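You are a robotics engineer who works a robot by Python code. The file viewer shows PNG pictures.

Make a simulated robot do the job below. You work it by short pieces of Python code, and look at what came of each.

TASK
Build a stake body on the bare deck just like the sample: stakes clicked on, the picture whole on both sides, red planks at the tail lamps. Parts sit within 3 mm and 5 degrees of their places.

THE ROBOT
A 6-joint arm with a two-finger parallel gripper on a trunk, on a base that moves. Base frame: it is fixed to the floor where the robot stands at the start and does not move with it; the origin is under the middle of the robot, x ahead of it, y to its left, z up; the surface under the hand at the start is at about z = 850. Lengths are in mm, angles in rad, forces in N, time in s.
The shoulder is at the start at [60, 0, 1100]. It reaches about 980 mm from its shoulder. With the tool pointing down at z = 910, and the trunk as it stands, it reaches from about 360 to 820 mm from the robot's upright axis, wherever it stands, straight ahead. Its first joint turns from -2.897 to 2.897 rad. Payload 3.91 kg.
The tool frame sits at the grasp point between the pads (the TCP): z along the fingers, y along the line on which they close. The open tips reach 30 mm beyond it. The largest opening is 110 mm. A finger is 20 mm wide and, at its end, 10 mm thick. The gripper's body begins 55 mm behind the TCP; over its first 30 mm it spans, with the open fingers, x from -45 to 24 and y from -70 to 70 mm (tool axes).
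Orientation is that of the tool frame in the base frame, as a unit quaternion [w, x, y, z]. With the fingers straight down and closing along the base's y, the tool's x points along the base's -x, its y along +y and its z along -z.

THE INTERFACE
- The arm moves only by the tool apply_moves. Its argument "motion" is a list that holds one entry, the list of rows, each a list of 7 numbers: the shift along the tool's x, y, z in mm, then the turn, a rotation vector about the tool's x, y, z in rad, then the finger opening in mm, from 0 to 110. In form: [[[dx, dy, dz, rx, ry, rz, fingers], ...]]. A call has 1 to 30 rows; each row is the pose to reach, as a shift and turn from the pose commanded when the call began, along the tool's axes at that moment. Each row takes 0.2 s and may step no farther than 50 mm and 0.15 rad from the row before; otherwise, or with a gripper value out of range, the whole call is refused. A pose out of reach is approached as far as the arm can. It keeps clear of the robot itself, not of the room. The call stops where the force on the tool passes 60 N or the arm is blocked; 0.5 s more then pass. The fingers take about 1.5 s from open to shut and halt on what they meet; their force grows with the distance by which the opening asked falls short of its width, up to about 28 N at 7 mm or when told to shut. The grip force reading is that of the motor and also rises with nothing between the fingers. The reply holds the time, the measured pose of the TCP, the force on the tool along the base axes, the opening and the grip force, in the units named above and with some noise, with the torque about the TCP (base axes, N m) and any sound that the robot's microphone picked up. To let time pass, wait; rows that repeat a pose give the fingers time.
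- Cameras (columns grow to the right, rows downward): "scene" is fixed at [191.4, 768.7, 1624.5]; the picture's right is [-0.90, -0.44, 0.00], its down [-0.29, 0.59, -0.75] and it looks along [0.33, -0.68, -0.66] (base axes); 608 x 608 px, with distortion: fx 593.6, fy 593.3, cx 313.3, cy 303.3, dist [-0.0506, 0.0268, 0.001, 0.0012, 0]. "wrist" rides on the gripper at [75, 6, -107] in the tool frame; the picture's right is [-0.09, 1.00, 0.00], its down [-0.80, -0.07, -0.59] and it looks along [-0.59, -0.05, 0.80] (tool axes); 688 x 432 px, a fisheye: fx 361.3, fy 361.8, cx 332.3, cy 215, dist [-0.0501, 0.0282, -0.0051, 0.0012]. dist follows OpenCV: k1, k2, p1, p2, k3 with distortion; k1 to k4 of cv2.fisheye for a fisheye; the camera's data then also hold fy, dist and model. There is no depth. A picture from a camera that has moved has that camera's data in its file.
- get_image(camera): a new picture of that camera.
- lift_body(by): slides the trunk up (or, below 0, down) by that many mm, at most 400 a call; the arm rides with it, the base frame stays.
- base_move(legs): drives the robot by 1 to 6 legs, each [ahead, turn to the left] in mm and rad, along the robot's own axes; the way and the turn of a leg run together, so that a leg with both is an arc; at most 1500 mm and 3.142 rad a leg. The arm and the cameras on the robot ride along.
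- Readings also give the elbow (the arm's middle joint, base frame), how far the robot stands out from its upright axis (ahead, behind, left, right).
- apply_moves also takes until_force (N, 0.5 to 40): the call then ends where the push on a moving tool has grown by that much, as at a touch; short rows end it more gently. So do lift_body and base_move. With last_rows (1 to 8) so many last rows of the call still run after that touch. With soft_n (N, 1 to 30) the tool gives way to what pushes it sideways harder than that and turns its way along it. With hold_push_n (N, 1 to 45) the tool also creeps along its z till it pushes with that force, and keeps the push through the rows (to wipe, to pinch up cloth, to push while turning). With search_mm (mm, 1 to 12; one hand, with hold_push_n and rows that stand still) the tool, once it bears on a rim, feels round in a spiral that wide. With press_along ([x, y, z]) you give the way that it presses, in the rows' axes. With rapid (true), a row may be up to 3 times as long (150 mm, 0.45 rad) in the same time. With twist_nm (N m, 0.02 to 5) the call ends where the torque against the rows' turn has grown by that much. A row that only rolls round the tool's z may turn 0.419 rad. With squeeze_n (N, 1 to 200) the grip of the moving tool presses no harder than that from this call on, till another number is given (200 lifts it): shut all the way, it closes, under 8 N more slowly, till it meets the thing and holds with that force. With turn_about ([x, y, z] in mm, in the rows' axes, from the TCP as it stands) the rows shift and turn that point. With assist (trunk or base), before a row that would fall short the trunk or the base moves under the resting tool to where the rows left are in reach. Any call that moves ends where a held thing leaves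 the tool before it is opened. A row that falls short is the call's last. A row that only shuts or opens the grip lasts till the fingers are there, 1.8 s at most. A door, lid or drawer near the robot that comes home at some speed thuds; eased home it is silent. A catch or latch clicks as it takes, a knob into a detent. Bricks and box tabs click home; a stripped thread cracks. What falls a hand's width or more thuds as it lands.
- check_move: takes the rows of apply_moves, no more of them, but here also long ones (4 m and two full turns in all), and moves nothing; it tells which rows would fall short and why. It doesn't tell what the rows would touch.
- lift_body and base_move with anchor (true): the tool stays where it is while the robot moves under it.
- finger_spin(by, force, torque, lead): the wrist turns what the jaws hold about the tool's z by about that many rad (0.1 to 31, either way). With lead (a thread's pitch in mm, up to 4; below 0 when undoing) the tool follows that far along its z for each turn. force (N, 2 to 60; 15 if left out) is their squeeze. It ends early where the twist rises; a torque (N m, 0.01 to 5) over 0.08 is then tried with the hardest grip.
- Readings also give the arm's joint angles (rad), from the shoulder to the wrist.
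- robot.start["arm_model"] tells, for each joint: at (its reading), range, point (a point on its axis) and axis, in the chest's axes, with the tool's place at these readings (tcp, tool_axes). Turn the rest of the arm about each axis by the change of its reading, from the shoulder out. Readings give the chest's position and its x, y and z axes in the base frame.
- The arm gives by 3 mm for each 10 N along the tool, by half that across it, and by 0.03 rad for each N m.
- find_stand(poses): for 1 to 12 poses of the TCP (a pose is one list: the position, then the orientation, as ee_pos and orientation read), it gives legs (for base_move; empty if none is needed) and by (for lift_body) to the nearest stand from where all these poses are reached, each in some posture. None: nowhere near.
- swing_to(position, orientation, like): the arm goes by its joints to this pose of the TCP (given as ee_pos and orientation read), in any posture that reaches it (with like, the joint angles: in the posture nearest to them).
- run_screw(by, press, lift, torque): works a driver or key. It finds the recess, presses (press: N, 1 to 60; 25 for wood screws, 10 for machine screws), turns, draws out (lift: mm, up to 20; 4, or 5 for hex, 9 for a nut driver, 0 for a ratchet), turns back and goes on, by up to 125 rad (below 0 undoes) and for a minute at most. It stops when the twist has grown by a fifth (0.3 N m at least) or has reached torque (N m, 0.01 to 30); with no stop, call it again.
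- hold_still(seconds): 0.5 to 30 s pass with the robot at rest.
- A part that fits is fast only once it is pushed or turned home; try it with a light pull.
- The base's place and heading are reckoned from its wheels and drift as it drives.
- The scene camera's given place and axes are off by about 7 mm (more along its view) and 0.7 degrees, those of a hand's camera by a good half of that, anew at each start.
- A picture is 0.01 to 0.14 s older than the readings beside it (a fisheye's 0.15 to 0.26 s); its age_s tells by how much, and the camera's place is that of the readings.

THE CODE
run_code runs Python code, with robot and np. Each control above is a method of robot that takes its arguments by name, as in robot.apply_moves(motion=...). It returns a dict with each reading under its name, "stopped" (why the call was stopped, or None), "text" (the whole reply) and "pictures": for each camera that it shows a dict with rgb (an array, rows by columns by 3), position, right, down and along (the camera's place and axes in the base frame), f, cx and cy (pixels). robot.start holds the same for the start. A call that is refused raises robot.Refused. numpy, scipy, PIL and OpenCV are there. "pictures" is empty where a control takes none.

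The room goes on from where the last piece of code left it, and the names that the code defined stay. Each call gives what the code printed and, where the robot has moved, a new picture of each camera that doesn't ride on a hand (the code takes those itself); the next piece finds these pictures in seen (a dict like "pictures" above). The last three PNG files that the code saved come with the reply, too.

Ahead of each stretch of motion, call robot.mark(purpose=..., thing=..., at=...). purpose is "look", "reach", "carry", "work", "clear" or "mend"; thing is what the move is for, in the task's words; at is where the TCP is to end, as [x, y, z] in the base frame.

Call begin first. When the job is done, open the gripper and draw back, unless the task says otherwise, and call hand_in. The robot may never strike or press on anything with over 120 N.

Request:
begin()

```text
The code runs in /workdir/runs/start0.
time_s: 0.0
ee_pos: [426.2, 88.5, 1138.4]
orientation: [0.0, 0.0, 1.0, 0.001]
force: [0.1, 1.1, 0.3]
moment: [0.0, 0.02, 0.0]
grip_width: 109.8
grasp_force: 0.0
joint angles: [-0.236, 0.002, 0.0, 2.103, 0.0, 1.037, 0.236]
elbow: [96.0, 9.2, 1500.4]
trunk travel left (down, up): [-525.0, 85.0]
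robot x, y, heading: [2.0, -2.9, -0.003]
stands out: [476.0, 260.0, 263.0, 263.0]
chest position: [0.0, 0.3, 1100.3]
chest axes: [[1.0, 0.0, -0.0001], [0.0, 1.0, 0.0], [0.0001, 0.0, 1.0]]
at 0 s; pictures: scene
```

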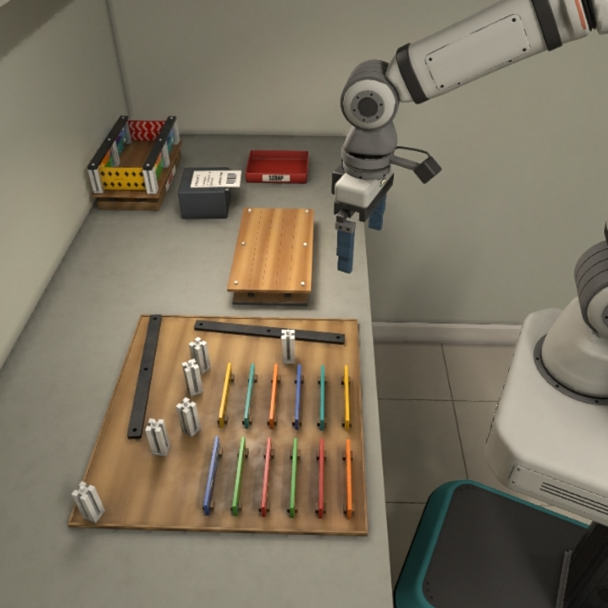

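```python
import cv2, json
from PIL import Image
print(robot.start.keys())
print({k:v for k,v in robot.start.items() if k not in ('pictures','text')})
r=robot.get_image(camera='scene'); 
print(r.keys())
S0=r['pictures']['scene']
print({k:v for k,v in S0.items() if k!='rgb'})
w=robot.get_image(camera='wrist')['pictures']['wrist']
print({k:v for k,v in w.items() if k!='rgb'})
def crop(img,x0,y0,x1,y1,s,name):
    c=img[y0:y1,x0:x1]
    c=cv2.resize(c,None,fx=s,fy=s,interpolation=cv2.INTER_CUBIC)
    Image.fromarray(c).save(name)
crop(S0['rgb'],60,100,340,320,4,'a.png')
crop(S0['rgb'],60,300,380,545,4,'b.png')
crop(w['rgb'],0,0,688,432,2,'c.png')
```

```text
dict_keys(['stopped', 'text', 'time_s', 'ee_pos', 'orientation', 'force', 'moment', 'grip_width', 'grasp_force', 'joint angles', 'elbow', 'trunk travel left (down, up)', 'robot x, y, heading', 'stands out', 'chest position', 'chest axes', 'pictures', 'arm_model'])
{'stopped': None, 'time_s': 0.0, 'ee_pos': [426.2, 88.5, 1138.4], 'orientation': [0.0, 0.0, 1.0, 0.001], 'force': [0.1, 1.1, 0.3], 'moment': [0.0, 0.02, 0.0], 'grip_width': 109.8, 'grasp_force': 0.0, 'joint angles': [-0.236, 0.002, 0.0, 2.103, 0.0, 1.037, 0.236], 'elbow': [96.0, 9.2, 1500.4], 'trunk travel left (down, up)': [-525.0, 85.0], 'robot x, y, heading': [2.0, -2.9, -0.003], 'stands out': [476.0, 260.0, 263.0, 263.0], 'chest position': [0.0, 0.3, 1100.3], 'chest axes': [[1.0, 0.0, -0.0001], [0.0, 1.0, 0.0], [0.0001, 0.0, 1.0]], 'arm_model': {'at': [-0.23544, 0.00105, 0.0, 2.10399, 0.0, 1.03655, 0.23527], 'range': [[-2.86234, 2.86234], [-1.46608, 2.05949], [0.0, 0.0], [0.03491, 2.56563], [-2.86234, 2.86234], [-2.00713, 2.00713], [-3.00197, 3.00197]], 'point': [[59.9, 0.0, -159.8], [59.9, 0.0, 0.2], [60.0, 0.0, 120.2], [97.1, 8.9, 400.1], [214.9, 37.1,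 372.4], [425.5, 87.6, 244.3], [425.5, 87.6, 174.3]], 'axis': [[0.0001, 0.0, -1.0], [-0.2332, 0.9724, 0.0], [0.0, 0.0, 0.0], [-0.2332, 0.9724, 0.0], [0.837, 0.2007, -0.5091], [-0.2332, 0.9724, 0.0], [0.0001, 0.0, -1.0]], 'slides': [False, False, False, False, False, False, False], 'tcp': [425.5, 87.6, 39.3], 'tool_axes': [[-1.0, -0.0001, -0.0001], [-0.0001, 1.0, 0.0], [0.0001, 0.0, -1.0]]}}
dict_keys(['stopped', 'text', 'taken', 'pictures'])
{'position': array([ 191.4,  768.7, 1624.5]), 'right': array([-0.8994, -0.4371,  0.    ]), 'down': array([-0.2868,  0.5902, -0.7546]), 'along': array([ 0.3298, -0.6787, -0.6562]), 'f': 593.6, 'cx': 313.3, 'cy': 303.3, 'fy': 593.3, 'dist': array([-0.0506,  0.0268,  0.001 ,  0.0012,  0.    ]), 'model': 'radial', 'age_s': 0.08}
{'position': array([ 352.3,   94. , 1246.5]), 'right': array([ 0.0861,  0.9963, -0.0012]), 'down': array([ 0.802 , -0.0686,  0.5933]), 'along': array([ 0.591 , -0.0521, -0.8049]), 'f': 361.3, 'cx': 332.3, 'cy': 215.0, 'fy': 361.8, 'dist': array([-0.0501,  0.0282, -0.0051,  0.0012]), 'model': 'fisheye', 'age_s': 0.21}
at 0 s; pictures: a.png, b.png, c.png
```

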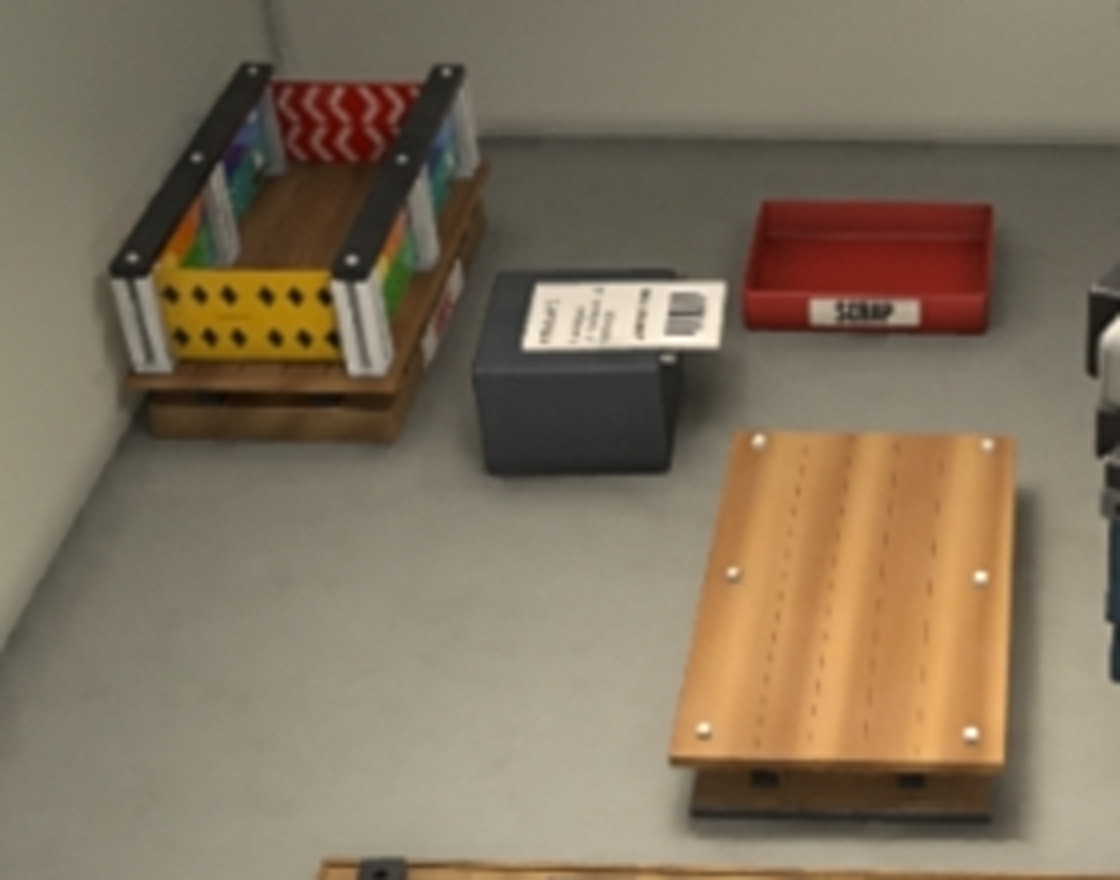

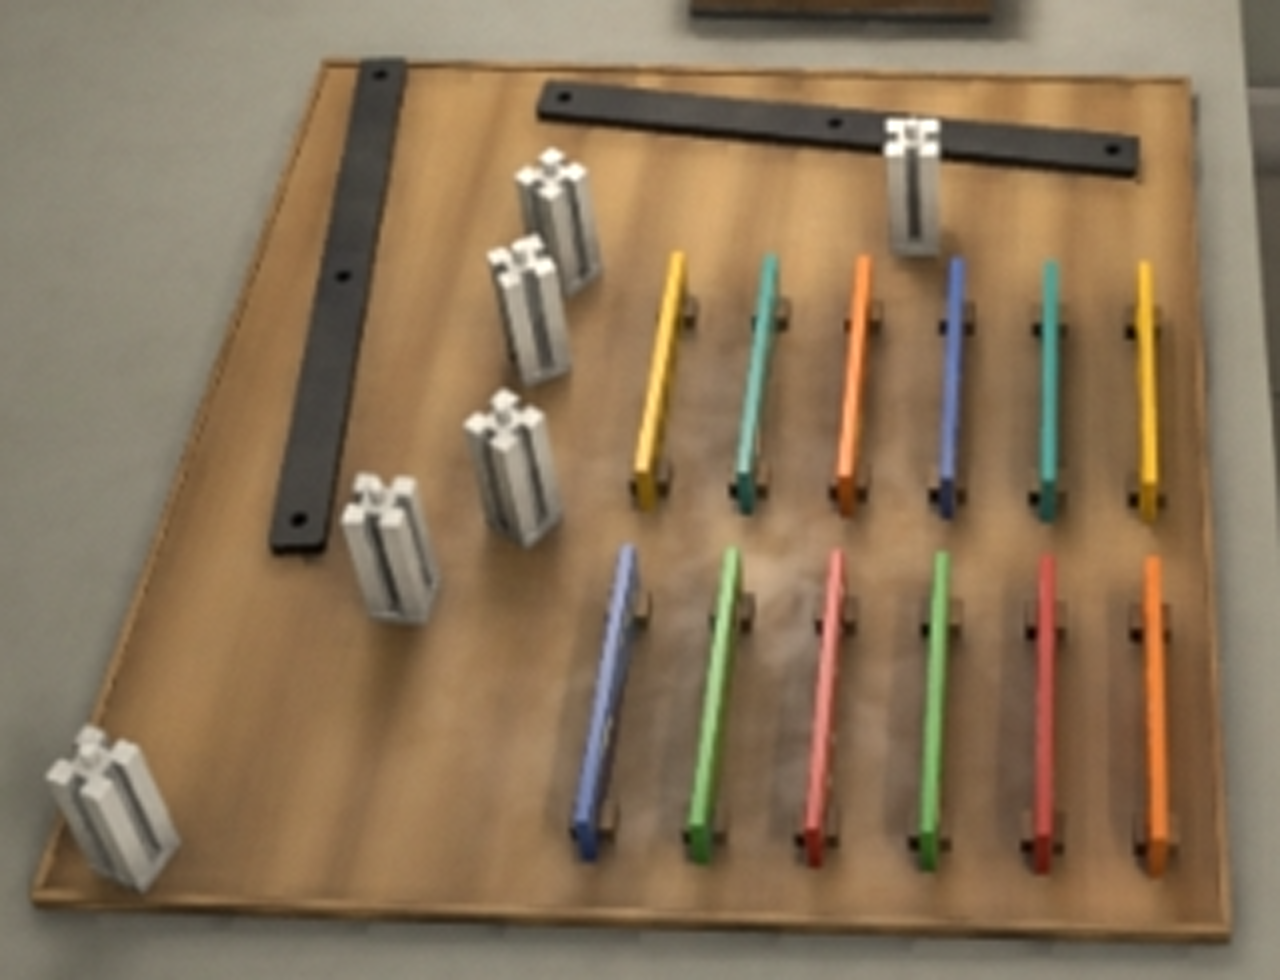

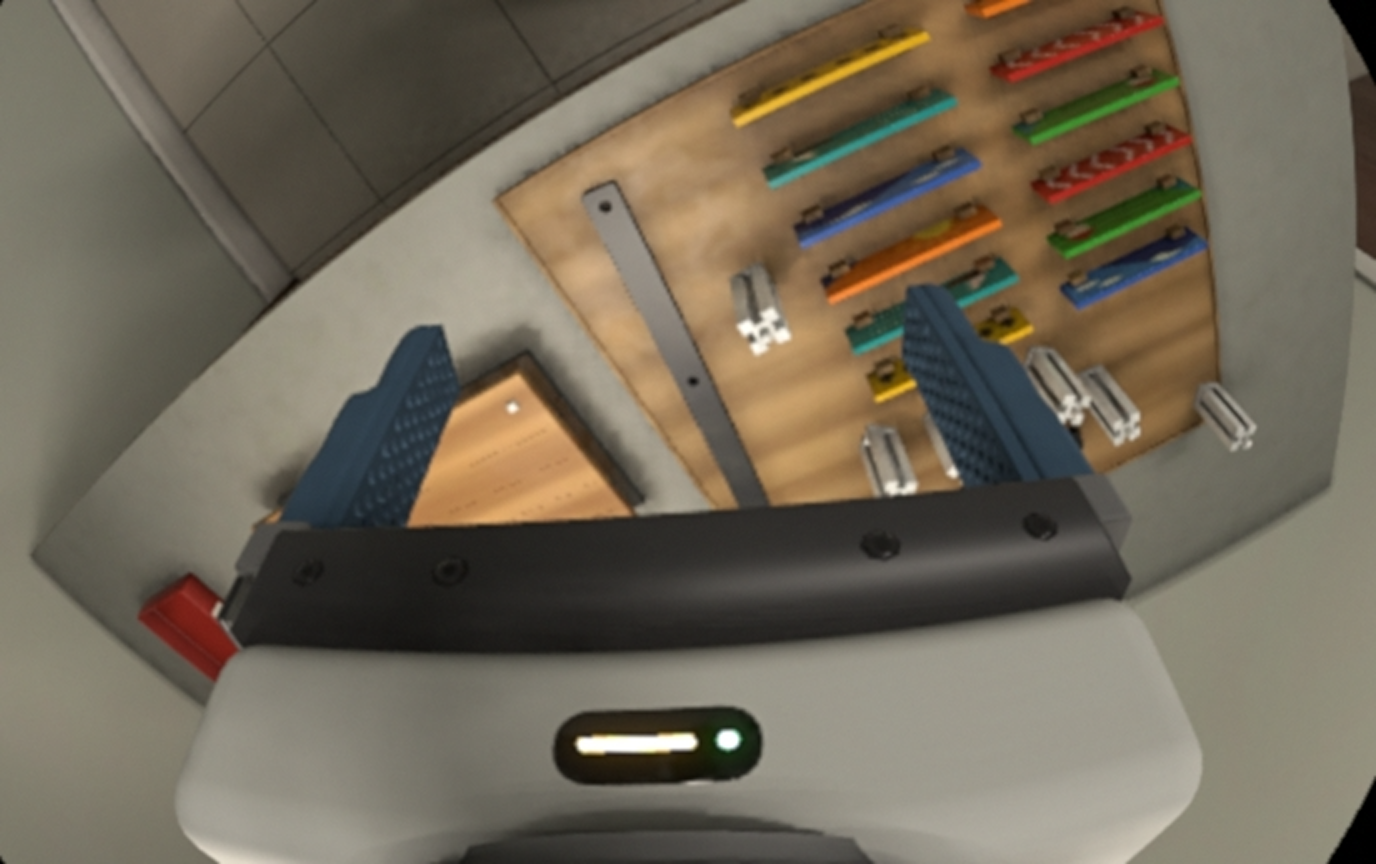

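```python
from scipy.spatial.transform import Rotation as Rot
def avg(camera,n=8):
    ps=[robot.get_image(camera=camera)['pictures'][camera] for i in range(n)]
    p=dict(ps[-1]); 
    p['rgb']=np.clip(np.mean([q['rgb'].astype(float) for q in ps],0)+0.5,0,255).astype(np.uint8)
    for k in ('position','right','down','along'): p[k]=np.mean([q[k] for q in ps],0)
    return p
def camR(p):
    R=np.array([p['right'],p['down'],p['along']],float)
    u,s,vt=np.linalg.svd(R); return u@vt
def proj(p,X):
    X=np.asarray(X,float); sh=X.shape[:-1]
    c=(X.reshape(-1,3)-p['position'])@camR(p).T
    d=p['dist']
    if p['model']=='fisheye':
        r=np.hypot(c[:,0],c[:,1]); th=np.arctan2(r,c[:,2])
        td=th*(1+d[0]*th**2+d[1]*th**4+d[2]*th**6+d[3]*th**8)
        k=td/np.maximum(r,1e-9); x=c[:,0]*k; y=c[:,1]*k
    else:
        a=c[:,0]/c[:,2]; b=c[:,1]/c[:,2]; r2=a*a+b*b
        k=1+d[0]*r2+d[1]*r2**2+d[4]*r2**3
        x=a*k+2*d[2]*a*b+d[3]*(r2+2*a*a); y=b*k+d[2]*(r2+2*b*b)+2*d[3]*a*b
    return np.stack([p['f']*x+p['cx'],p['fy']*y+p['cy']],-1).reshape(sh+(2,))
def ray(p,uv):
    uv=np.asarray(uv,float).reshape(-1,2); d=p['dist']
    x=(uv[:,0]-p['cx'])/p['f']; y=(uv[:,1]-p['cy'])/p['fy']
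    if p['model']=='fisheye':
        td=np.hypot(x,y); th=td.copy()
        for i in range(30): th=td/(1+d[0]*th**2+d[1]*th**4+d[2]*th**6+d[3]*th**8)
        k=np.sin(th)/np.maximum(td,1e-9); c=np.stack([x*k,y*k,np.cos(th)],-1)
    else:
        K=np.array([[p['f'],0,p['cx']],[0,p['fy'],p['cy']],[0,0,1]])
        q=cv2.undistortPoints(uv.reshape(-1,1,2),K,np.array(d)).reshape(-1,2)
        c=np.c_[q,np.ones(len(q))]; c/=np.linalg.norm(c,axis=1)[:,None]
    return c@camR(p)
def onz(p,uv,z):
    d=ray(p,uv); t=(z-p['position'][2])/d[:,2]
    return p['position']+d*t[:,None]
def tri(obs):
    A=np.zeros((3,3)); b=np.zeros(3)
    for p,uv in obs:
        d=ray(p,uv)[0]; M=np.eye(3)-np.outer(d,d); A+=M; b+=M@p['position']
    X=np.linalg.solve(A,b)
    return X,[np.round(proj(p,X)-np.array(uv),1) for p,uv in obs]
def plane_img(p,o,eu,ev,ur,vr,s):
    us=np.arange(ur[0],ur[1],1/s); vs=np.arange(vr[0],vr[1],1/s)
    U,V=np.meshgrid(us,vs)
    X=np.array(o,float)+U[...,None]*np.array(eu,float)+V[...,None]*np.array(ev,float)
    uv=proj(p,X).astype(np.float32)
    return cv2.remap(p['rgb'],uv[...,0],uv[...,1],cv2.INTER_CUBIC)
def save(img,name): Image.fromarray(img).save(name)
S0=avg('scene',16); W0=avg('wrist',8)
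np.set_printoptions(precision=2,suppress=True,linewidth=160)
def sp(x,y,x0,y0,s): return ((x+0.5)/s-0.5+x0,(y+0.5)/s-0.5+y0)
# board corners
for q in [(325,62),(1190,77),(1230,935),(36,900)]:
    print(onz(S0,sp(*q,60,300,4),856))
print(tri([(S0,sp(1190,77,60,300,4)),(W0,sp(497,202,0,0,2))]))
print('rail hole',tri([(S0,sp(1113,150,60,300,4)),(W0,sp(605,207,0,0,2))]))
print('rail hole',tri([(S0,sp(835,124,60,300,4)),(W0,sp(693,381,0,0,2))]))
print('stud',tri([(S0,sp(971,734,60,100,4)),(W0,sp(513,407,0,0,2))]))
print('stake',tri([(S0,sp(912,130,60,300,4)),(W0,sp(764,332,0,0,2))]))
print('plank',tri([(S0,sp(1145,264,60,300,4)),(W0,sp(736,120,0,0,2))]))
crop(S0['rgb'],80,110,200,220,9,'a.png')
crop(S0['rgb'],170,140,330,320,6,'b.png')
crop(W0['rgb'][::-1,::-1].copy(),30,170,350,432,4,'c.png')
```

```text
[[863.12 151.25 856.  ]]
[[482.3  -21.94 856.  ]]
[[301.36 373.98 856.  ]]
[[679.31 545.94 856.  ]]
(array([472.1 , -10.07, 866.59]), [array([2.8, 1.3]), array([1.1, 5. ])])
rail hole (array([484.23,  49.72, 864.93]), [array([3.3, 1.7]), array([1. , 5.9])])
rail hole (array([607.8 ,  89.33, 860.51]), [array([3.1, 2.9]), array([-0. ,  6.2])])
stud (array([591.34, -18.89, 900.18]), [array([2.9, 3. ]), array([-0.2,  6.7])])
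stake (array([543.71, 129.53, 918.49]), [array([3.7, 3.1]), array([0.3, 7.8])])
plank (array([436.15, 123.74, 883.64]), [array([3.9, 1.6]), array([1.4, 6.6])])
at 0 s; pictures: a.png, b.png, c.png
```

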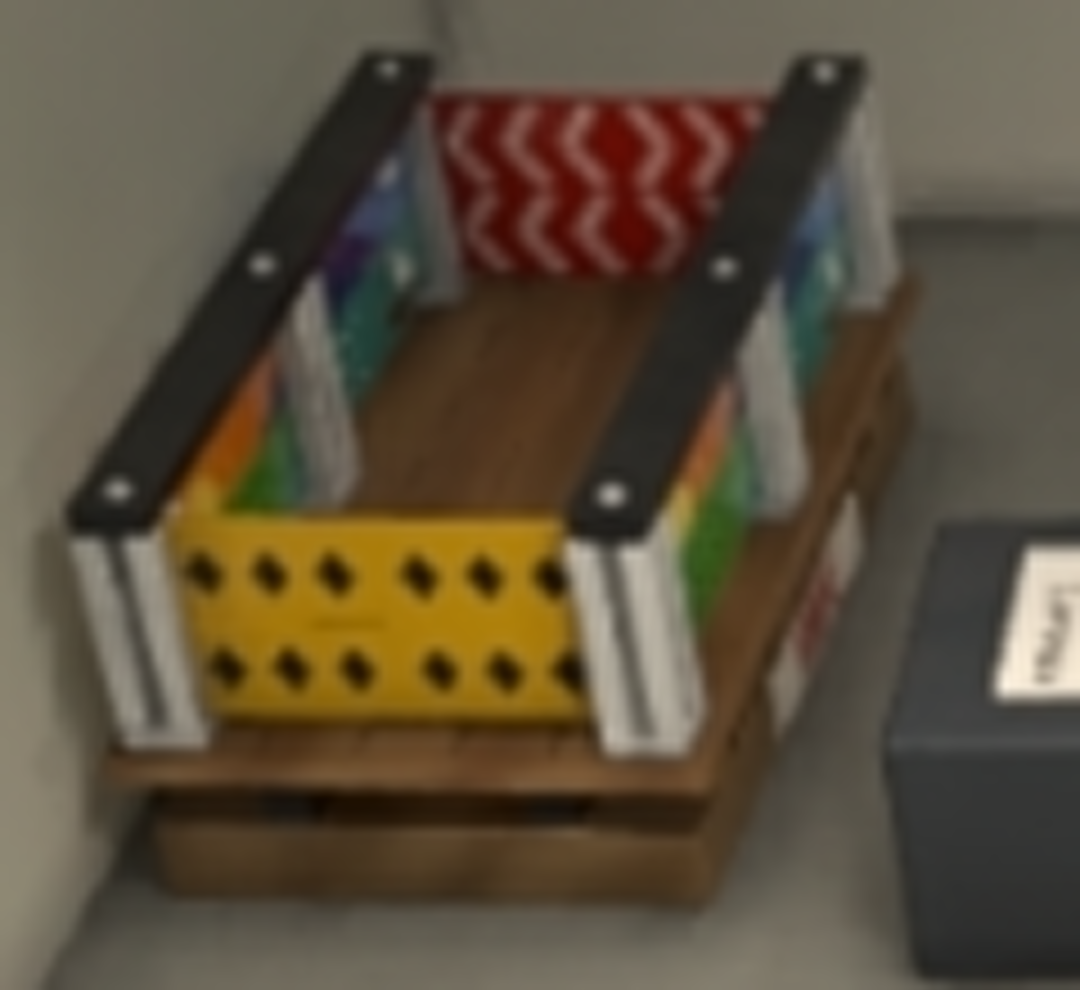

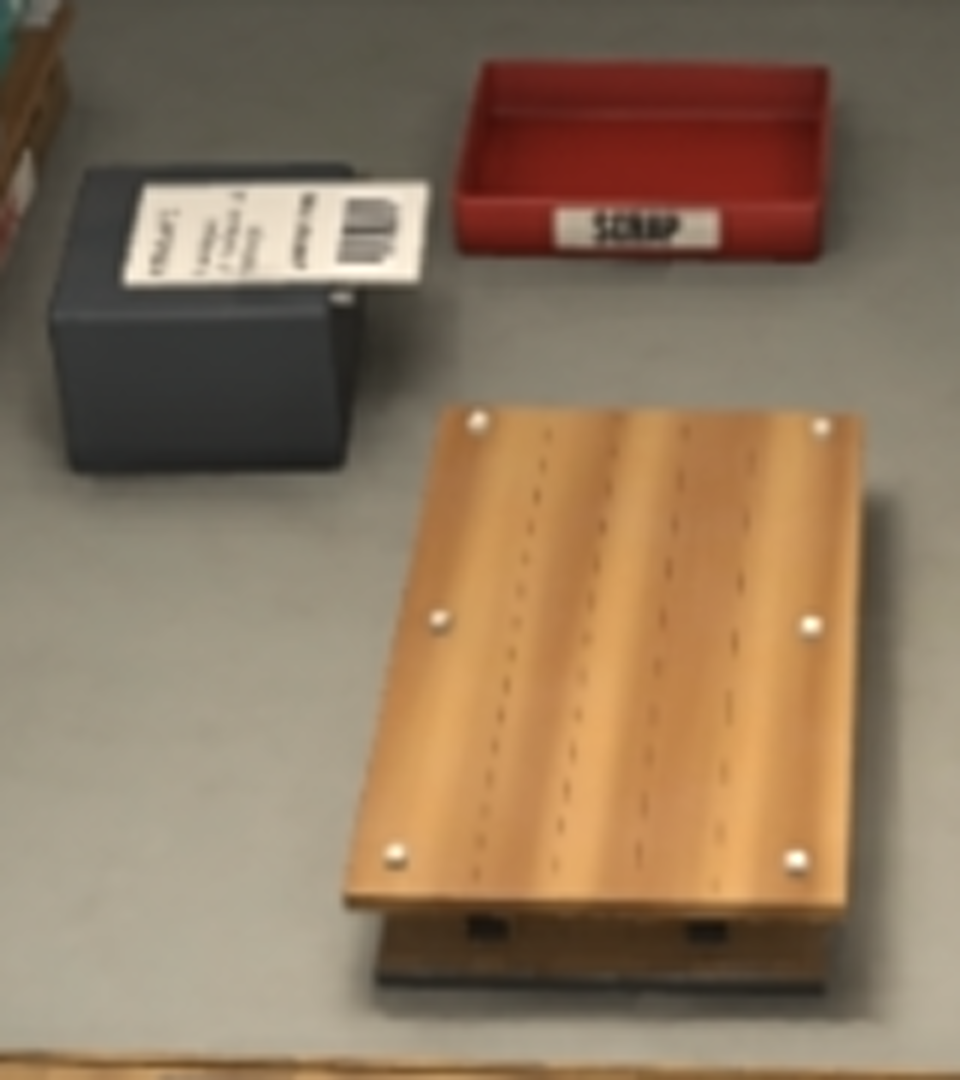

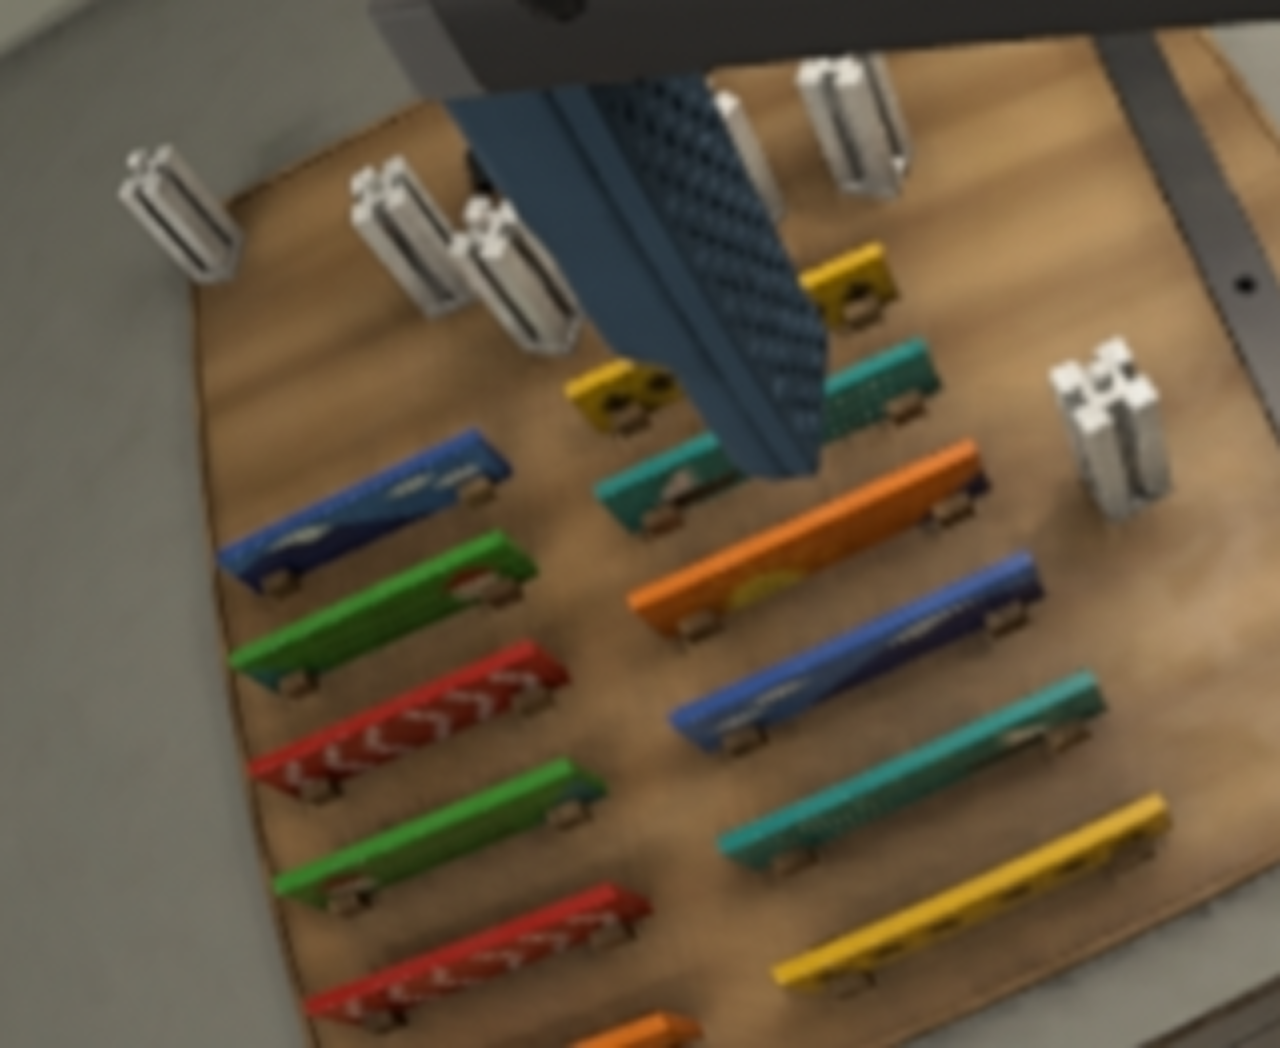

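```python
ang=np.radians(24.5)
eu=np.array([np.cos(ang),np.sin(ang),0]); ev=np.array([-np.sin(ang),np.cos(ang),0]); ez=np.array([0,0,1.])
def T(X):
    X=np.asarray(X,float); return np.stack([X@eu,X@ev,X[...,2]],-1)
def B(u,v,z): return u*eu+v*ev+z*ez
print('studs')
for q in [(478,421),(822,426),(439,619),(812,625),(396,855),(796,860)]:
    X=onz(S0,sp(*q,170,140,6),895)[0]; print(X,T(X))
print('deck corners')
for q in [(443,408),(864,415),(345,895),(846,903)]:
    X=onz(S0,sp(*q,170,140,6),890)[0]; print(X,T(X))
print('sample pins')
for z in (950,965):
  for q in [(388,68),(824,72),(262,264),(723,267),(118,490),(611,494)]:
    X=onz(S0,sp(*q,80,110,9),z)[0]; print(X,T(X))
print('rails')
for q in [(380,75),(343,275),(298,519),(563,97),(835,124),(1113,150)]:
    X=onz(S0,sp(*q,60,300,4),862)[0]; print(X,T(X))
print('stakes top')
for q in [(912,130),(552,170),(522,255),(505,418),(380,500),(94,765)]:
    X=onz(S0,sp(*q,60,300,4),915)[0]; print(X,T(X))
print('planks')
for q in [(678,254),(644,478),(1145,264),(1150,490),(627,547),(583,830),(1153,560),(1158,845)]:
    X=onz(S0,sp(*q,60,300,4),882)[0]; print(X,T(X))
print('ticket',[T(onz(S0,sp(*q,170,140,6),920)[0]) for q in [(145,185),(430,183),(125,283),(418,283)]])
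print('table edge',[T(onz(S0,q,850)[0]) for q in [(357,200),(372,330),(392,600)]])
print('wall',[T(onz(S0,q,850)[0]) for q in [(60,262),(0,365),(200,133),(300,134)]])
im=plane_img(S0,B(0,0,856),-ev,-eu,(-320,600),(-1000,-350),1.4); save(im,'a.png')
```

```text
studs
[ 833.38 -215.98  895.  ] [ 668.77 -542.13  895.  ]
[ 713.29 -269.99  895.  ] [ 537.1  -541.47  895.  ]
[778.82 -96.82 895.  ] [ 668.54 -411.07  895.  ]
[ 658.16 -151.11  895.  ] [ 536.24 -410.44  895.  ]
[722.47  23.7  895.  ] [ 667.25 -278.04  895.  ]
[603.94 -30.91 895.  ] [ 536.74 -278.58  895.  ]
deck corners
[ 854.83 -224.97  890.  ] [ 684.57 -559.2   890.  ]
[ 705.81 -291.26  890.  ] [ 521.48 -557.73  890.  ]
[730.17  43.45 890.  ] [ 682.44 -263.26  890.  ]
[582.35 -23.77 890.  ] [ 520.06 -263.12  890.  ]
sample pins
[1345.7  -403.37  950.  ] [1057.26 -925.1   950.  ]
[1221.25 -457.4   950.  ] [ 921.6  -922.66  950.  ]
[1289.08 -280.4   950.  ] [1056.73 -789.72  950.  ]
[1166.4  -335.04  950.  ] [ 922.44 -788.57  950.  ]
[1231.98 -156.84  950.  ] [1056.01 -653.61  950.  ]
[1109.49 -211.45  950.  ] [ 921.91 -652.51  950.  ]
[1320.03 -377.31  965.  ] [1044.71 -890.74  965.  ]
[1198.34 -430.14  965.  ] [ 912.07 -888.35  965.  ]
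[1264.67 -257.07  965.  ] [1044.19 -758.37  965.  ]
[1144.72 -310.49  965.  ] [ 912.89 -757.24  965.  ]
[1208.84 -136.26  965.  ] [1043.49 -625.29  965.  ]
[1089.07 -189.65  965.  ] [ 912.37 -624.2   965.  ]
rails
[828.17 151.92 862.  ] [ 816.6  -205.19  862.  ]
[762.82 263.96 862.  ] [803.6  -76.14 862.  ]
[696.9  377.35 862.  ] [790.63  54.37 862.  ]
[740.48 126.37 862.  ] [ 726.21 -192.08  862.  ]
[615.95  86.27 862.  ] [ 596.26 -176.93  862.  ]
[492.64  45.54 862.  ] [ 467.17 -162.86  862.  ]
stakes top
[554.72 122.44 915.  ] [ 555.55 -118.62  915.  ]
[680.81 211.09 915.  ] [707.04 -90.25 915.  ]
[663.84 257.67 915.  ] [710.93 -40.82 915.  ]
[620.62 331.33 915.  ] [702.14  44.13 915.  ]
[639.85 384.07 915.  ] [741.5   84.15 915.  ]
[658.89 516.88 915.  ] [813.91 197.11 915.  ]
planks
[625.96 204.   882.  ] [654.2  -73.95 882.  ]
[574.32 311.81 882.  ] [651.92  45.57 882.  ]
[444.11 121.92 882.  ] [454.68 -73.23 882.  ]
[394.61 230.58 882.  ] [454.7   46.18 882.  ]
[562.43 342.45 882.  ] [653.8   78.38 882.  ]
[511.58 449.29 882.  ] [651.83 196.68 882.  ]
[380.49 260.25 882.  ] [454.15  79.03 882.  ]
[332.06 367.7  882.  ] [454.64 196.89 882.  ]
ticket [array([ 818.76, -679.79,  920.  ]), array([ 702.01, -683.34,  920.  ]), array([ 812.35, -600.55,  920.  ]), array([ 697.14, -602.51,  920.  ])]
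table edge [array([ 415.88, -665.45,  850.  ]), array([ 402.12, -196.06,  850.  ]), array([401.  , 301.82, 850.  ])]
wall [array([1072.06, -394.49,  850.  ]), array([1074.53,  -87.62,  850.  ]), array([  874.18, -1040.61,   850.  ]), array([  573.83, -1038.61,   850.  ])]
at 0 s; pictures: a.png
```

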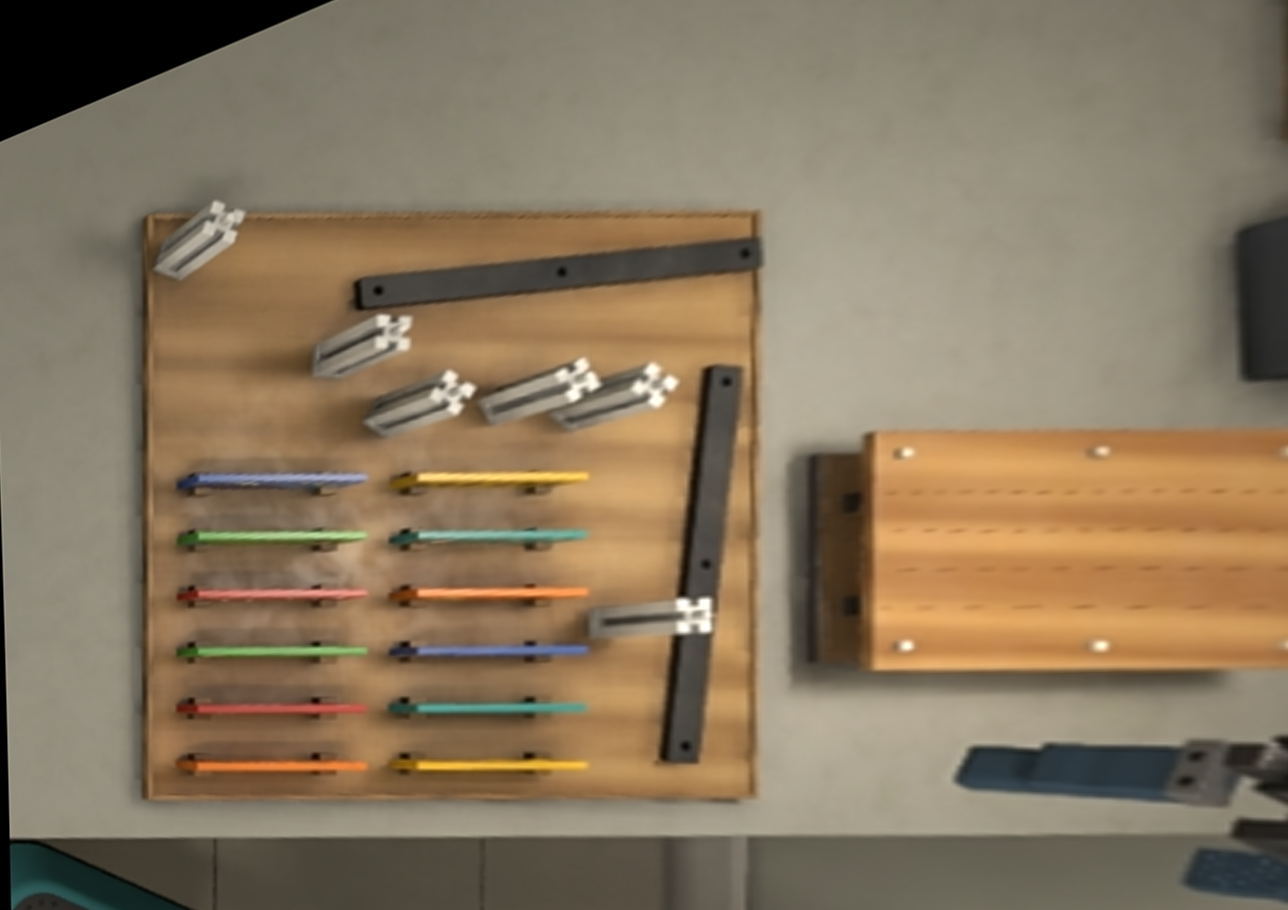

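```python
def Rdown(yaw):
    # tool pointing down; yaw = table-frame direction in which the camera looks (opposite to tool x)
    a=ang+yaw
    x=-np.array([np.cos(a),np.sin(a),0]); z=np.array([0,0,-1.]); y=np.cross(z,x)
    return np.stack([x,y,z],1)
def q_of(R):
    q=Rot.from_matrix(R).as_quat(); return [float(q[3]),float(q[0]),float(q[1]),float(q[2])]
def R_of(q): return Rot.from_quat([q[1],q[2],q[3],q[0]]).as_matrix()
poses=[list(map(float,B(*p)))+q_of(Rdown(y)) for p,y in [((668,-541,950),0),((668,-541,1030),0),((814,197,920),0.5),((814,197,1020),0.5),((455,-14,895),1.57),((455,-14,895),-1.57),((455,138,895),1.57),((803,-76,885),1.57)]]
print(robot.find_stand(poses=poses))
for z in (200,300,400):
    print(z,[onz(S0,q,z)[0] for q in [(395,600),(425,505),(445,485),(470,481),(608,528)]])
print([onz(S0,q,z)[0] for q,z in [((487,445),940),((530,318),940)]])
crop(W0['rgb'],100,0,400,170,4,'a.png')
crop(S0['rgb'],360,280,608,608,3,'b.png')
```

```text
{'stopped': None, 'text': 'legs: [[0.0, -0.464], [167.7, 0.0], [0.0, 0.988]]\nby: 0.0', 'legs': [[0.0, -0.464], [167.7, 0.0], [0.0, 0.988]], 'by': 0.0, 'pictures': {}}
200 [array([273.97, 162.81, 200.  ]), array([ 287.51, -103.31,  200.  ]), array([ 257.15, -184.39,  200.  ]), array([ 198.95, -226.01,  200.  ]), array([-159.03, -243.65,  200.  ])]
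300 [array([268.18, 205.34, 300.  ]), array([280.76, -42.1 , 300.  ]), array([ 252.54, -117.49,  300.  ]), array([ 198.42, -156.18,  300.  ]), array([-134.43, -172.58,  300.  ])]
400 [array([262.38, 247.88, 400.  ]), array([274.01,  19.12, 400.  ]), array([247.92, -50.58, 400.  ]), array([197.89, -86.35, 400.  ]), array([-109.83, -101.52,  400.  ])]
[array([188.52, 224.6 , 940.  ]), array([184.02, -67.47, 940.  ])]
at 0 s; pictures: scene, a.png, b.png
```

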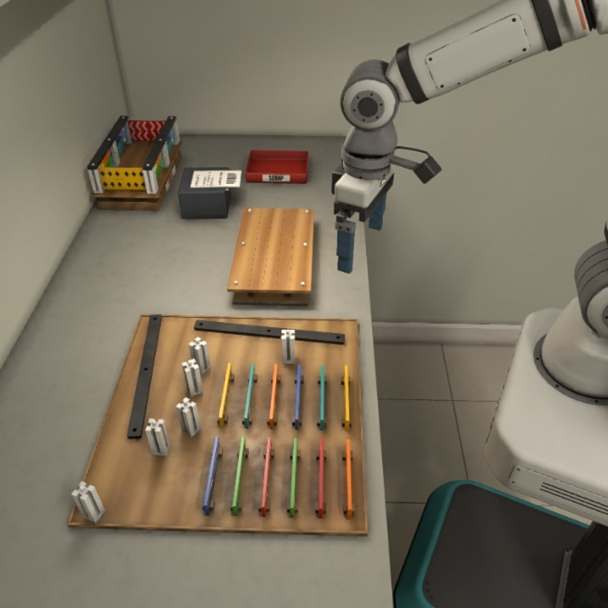

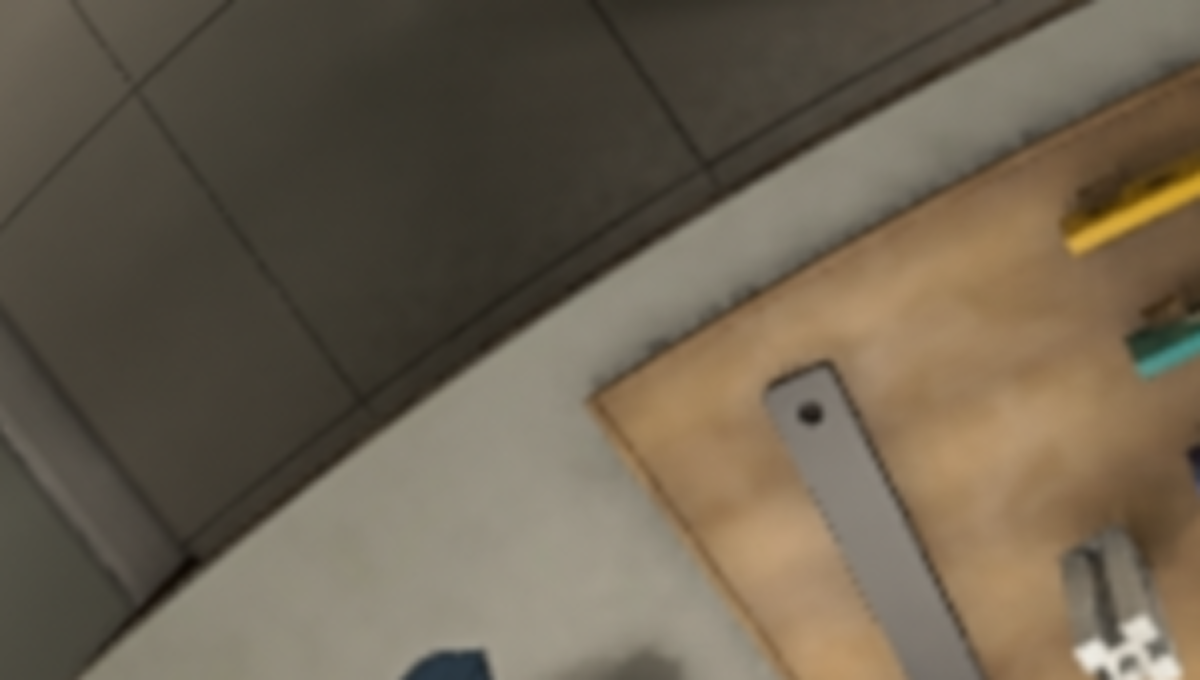

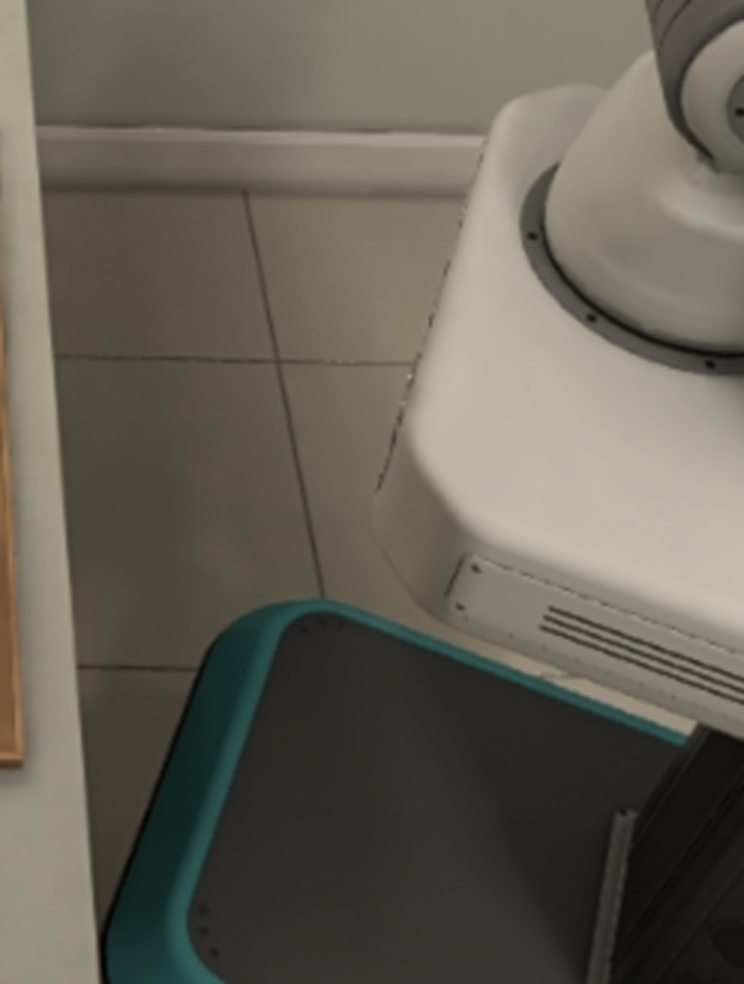

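```python
LOG=[]
VIEWS={}
def meas(r): return np.array(r['ee_pos'],float),R_of(r['orientation'])
robot.mark(purpose='reach',thing='stand within reach of the bare deck and the parts',at=[516,88,1138])
r=robot.base_move(legs=[[90,0]])
print(r['text'])
LAST=r
g=robot.get_image(camera='wrist'); print(g['text'], g['taken'])
ps=[robot.get_image(camera='wrist')['pictures']['wrist'] for i in range(6)]
for p in ps: print(p['position'],np.round(p['along'],4).tolist(),p['age_s'])
VIEWS['w1']=avg('wrist',8)
crop(VIEWS['w1']['rgb'][::-1,::-1].copy(),0,0,688,432,2,'a.png')
```

```text
time_s: 1.7
ee_pos: [516.0, 88.5, 1139.1]
orientation: [0.0, -0.001, 1.0, 0.001]
force: [0.6, -0.1, -0.7]
moment: [-0.03, 0.04, 0.01]
grip_width: 109.8
grasp_force: 0.1
joint angles: [-0.236, 0.002, 0.0, 2.103, 0.0, 1.037, 0.236]
elbow: [190.0, 8.9, 1499.7]
trunk travel left (down, up): [-525.0, 85.0]
robot x, y, heading: [92.9, 1.5, -0.001]
stands out: [476.0, 260.0, 263.0, 263.0]
chest position: [92.0, 0.4, 1099.5]
chest axes: [[1.0, 0.0011, 0.0002], [-0.0011, 1.0, 0.0], [-0.0002, 0.0, 1.0]]
taken 
[ 443.7   94.1 1246.1] [0.5932, -0.0525, -0.8033] 0.228
[ 443.7   94.1 1246.1] [0.5932, -0.0525, -0.8033] 0.228
[ 443.7   94.1 1246.1] [0.5932, -0.0525, -0.8033] 0.228
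[ 443.7   94.1 1246.1] [0.5932, -0.0525, -0.8033] 0.228
[ 443.7   94.1 1246.1] [0.5932, -0.0525, -0.8033] 0.228
[ 443.7   94.1 1246.1] [0.5932, -0.0525, -0.8033] 0.228
at 2 s; pictures: scene, a.png
```

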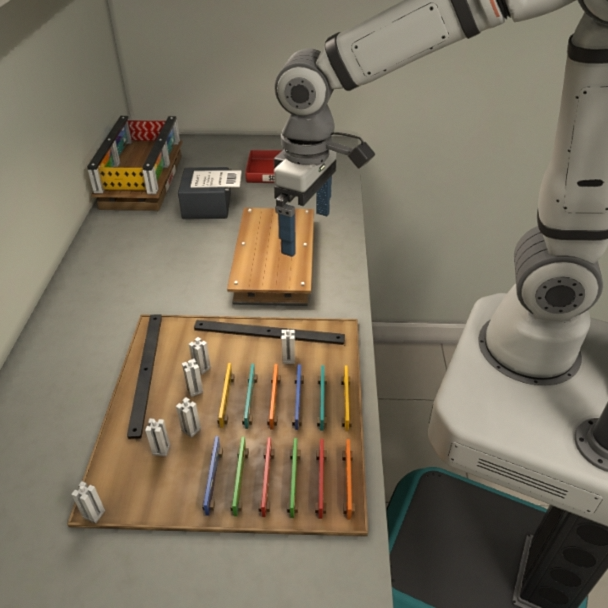

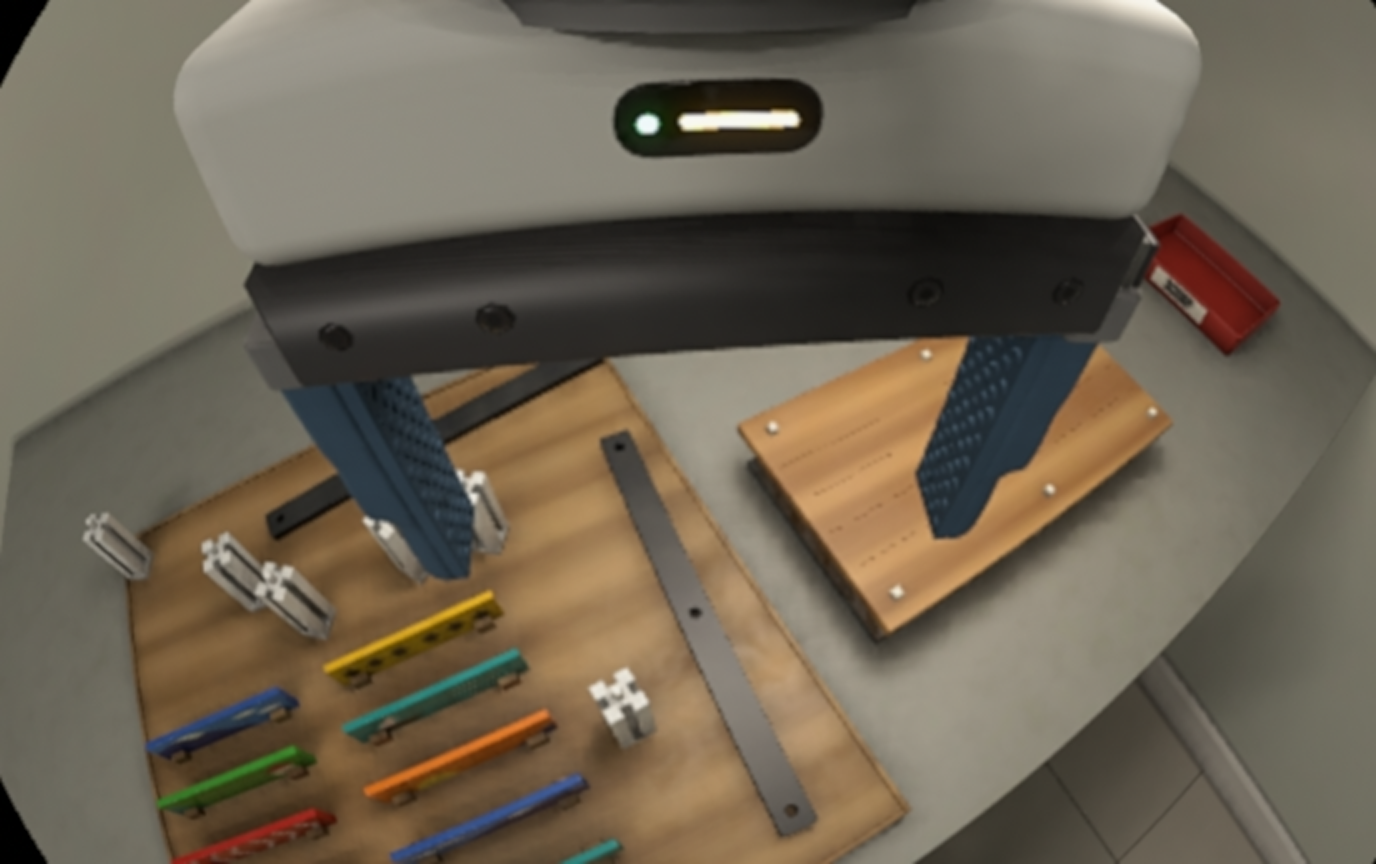

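```python
print([np.abs(ps[0]['rgb'].astype(int)-p['rgb']).mean() for p in ps])
from scipy.spatial.transform import Slerp
from scipy.ndimage import gaussian_filter1d
AM=robot.start['arm_model']
def fk(q,chest=np.array([91.5,0.2,1100.])):
    R=np.eye(3); t=np.zeros(3)
    for i in range(7):
        a=np.array(AM['axis'][i]); 
        if np.linalg.norm(a)<0.5: continue
        a=a/np.linalg.norm(a); p=np.array(AM['point'][i]); Ri=Rot.from_rotvec(a*(q[i]-AM['at'][i])).as_matrix()
        t=t+R@(p-Ri@p); R=R@Ri
    return chest+t+R@np.array(AM['tcp']), R@np.array(AM['tool_axes']).T
print(fk(LAST['joint angles']))
CP=np.array([517.0,88.0,1139.3]); CR=np.diag([-1.,1,-1]); CG=110.
def rv(R): return Rot.from_matrix(R).as_rotvec()
def plan(wps,vmax=42,wmax=0.135,blend=18,acc=16,p0=None,R0=None,g0=None):
    # wps: list of (pos,R,grip); returns list of (pos,R,grip) per row, rounded corners, eased ends
    P=[CP if p0 is None else p0]+[np.array(w[0],float) for w in wps]
    Rs=[CR if R0 is None else R0]+[w[1] for w in wps]; G=[CG if g0 is None else g0]+[w[2] for w in wps]
    L=[max(np.linalg.norm(P[i+1]-P[i]),np.linalg.norm(rv(Rs[i].T@Rs[i+1]))*vmax/wmax,1e-3) for i in range(len(wps))]
    s=np.r_[0,np.cumsum(L)]; n=max(int(s[-1]*2),20); ss=np.linspace(0,s[-1],n+1); ds=ss[1]
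    pp=np.stack([np.interp(ss,s,np.array(P)[:,k]) for k in range(3)],1)
    qq=Slerp(s,Rot.from_matrix(np.array(Rs)))(np.clip(ss,0,s[-1])).as_quat()
    for i in range(1,len(qq)):
        if qq[i]@qq[i-1]<0: qq[i]*=-1
    gg=np.interp(ss,s,G)
    if len(wps)>1 and blend>0:
        def sm(a):
            e=np.concatenate([2*a[0]-a[:0:-1],a,2*a[-1]-a[-2::-1]]); return gaussian_filter1d(e,blend/ds/1.7,axis=0)[n:2*n+1]
        pp=sm(pp); qq=sm(qq)
    N=1
    while True:
        v=np.array([min(vmax,acc*(i+0.6),acc*(N-i-0.4)) for i in range(N)])
        if v.sum()>=s[-1]-1e-6: break
        N+=1
    c=np.cumsum(v)/v.sum()*s[-1]
    out=[]
    for x in c:
        p=np.array([np.interp(x,ss,pp[:,k]) for k in range(3)]); q=np.array([np.interp(x,ss,qq[:,k]) for k in range(4)])
        out.append((p,Rot.from_quat(q/np.linalg.norm(q)).as_matrix(),float(np.interp(x,ss,gg))))
    out[-1]=(P[-1],Rs[-1],G[-1])
    return out
def rows_of(path):
    return [[float(round(x,3)) for x in CR.T@(p-CP)]+[float(round(x,5)) for x in rv(CR.T@R)]+[float(round(g,1))] for p,R,g in path]
def report(r):
    p,R=meas(r)
    print('t',r['time_s'],'T',T(p),'meas-cmd',T(p-CP),'rot(mrad)',1000*T(rv(R@CR.T)),'F',T(np.array(r['force'])),'M',T(np.array(r['moment'])),'grip',r['grip_width'],r['grasp_force'],'stop',r['stopped'])
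    extra=[l for l in r['text'].split('\n') if l.split(':')[0] not in ('time_s','ee_pos','orientation','force','moment','grip_width','grasp_force','joint angles','elbow','trunk travel left (down, up)','robot x, y, heading','stands out','chest position','chest axes')]
    if extra: print('   ',extra)
def run(path,**kw):
    global CP,CR,CG,LAST
    for i in range(0,len(path),30):
        part=path[i:i+30]
        r=robot.apply_moves(motion=[rows_of(part)],**kw)
        LAST=r
        CP,CR,CG=part[-1][0].copy(),part[-1][1].copy(),part[-1][2]
        LOG.append(dict(cp=CP.copy(),cr=CR.copy(),r={k:v for k,v in r.items() if k!='pictures'}))
        report(r)
        if r['stopped']: break
    return r
def go(wps,kw={},**k): return run(plan(wps,**k),**kw)
def snap(name,n=6):
    p=avg('wrist',n); p['cp']=CP.copy(); p['cr']=CR.copy(); p['mp'],p['mr']=meas(LAST); p['q']=LAST['joint angles']; p['grip']=LAST['grip_width']; p['chest']=LAST['chest position']
    VIEWS[name]=p; return p
def show(p,name='a.png',s=2): crop(p['rgb'][::-1,::-1].copy(),0,0,688,432,s,name)
snap('w1')
def Rtilt(yaw,t): return Rdown(yaw)@Rot.from_rotvec([0,-t,0]).as_matrix()
Rl=Rtilt(np.radians(-24),np.radians(38)); print(T(Rl[:,2]))
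pl=B(640,-585,1125)-Rl@np.array([75,6,-107.]); print(T(pl))
print(robot.check_move(motion=[rows_of([(B(640,-400,1050),Rdown(0),50),(pl,Rl,110)])])['text'])
```

```text
[np.float64(0.0), np.float64(11.996405532227964), np.float64(7.102446256818834), np.float64(3.744134456646569), np.float64(8.654449962316969), np.float64(0.8594198607522251)]
(array([ 517.24,   88.08, 1139.28]), array([[-1.,  0., -0.],
       [ 0.,  1., -0.],
       [ 0., -0., -1.]]))
[ 0.56 -0.25 -0.79]
[ 751.73 -641.31 1086.86]
every row is in reach
at 2 s; pictures: scene
```

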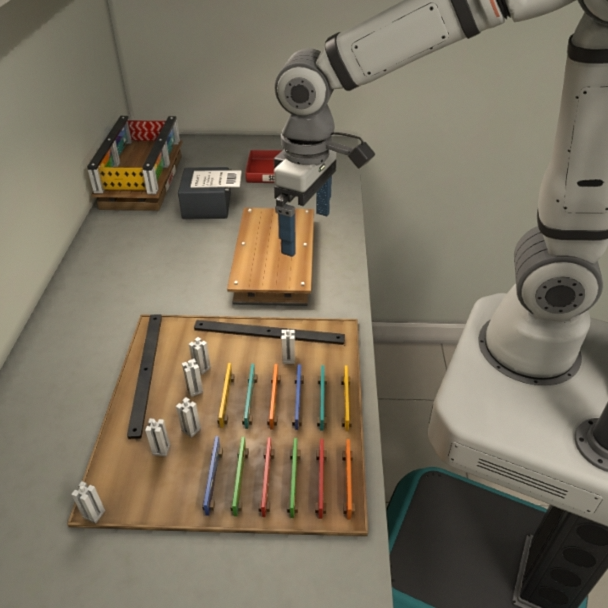

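```python
robot.mark(purpose='look',thing='the sample',at=pl.tolist())
go([(pl,Rl,110)])
p=snap('sample',16); show(p)
```

```text
t 5.3 T [ 751.32 -640.54 1086.4 ] meas-cmd [-0.41  0.77 -0.46] rot(mrad) [0.88 5.28 1.38] F [-0.11  0.49 -0.6 ] M [-0.   -0.01  0.02] grip 109.8 0.0 stop None
    ["joints allow a turn about the tool's z of: [3.491, -2.443]"]
at 5 s; pictures: scene, a.png
```

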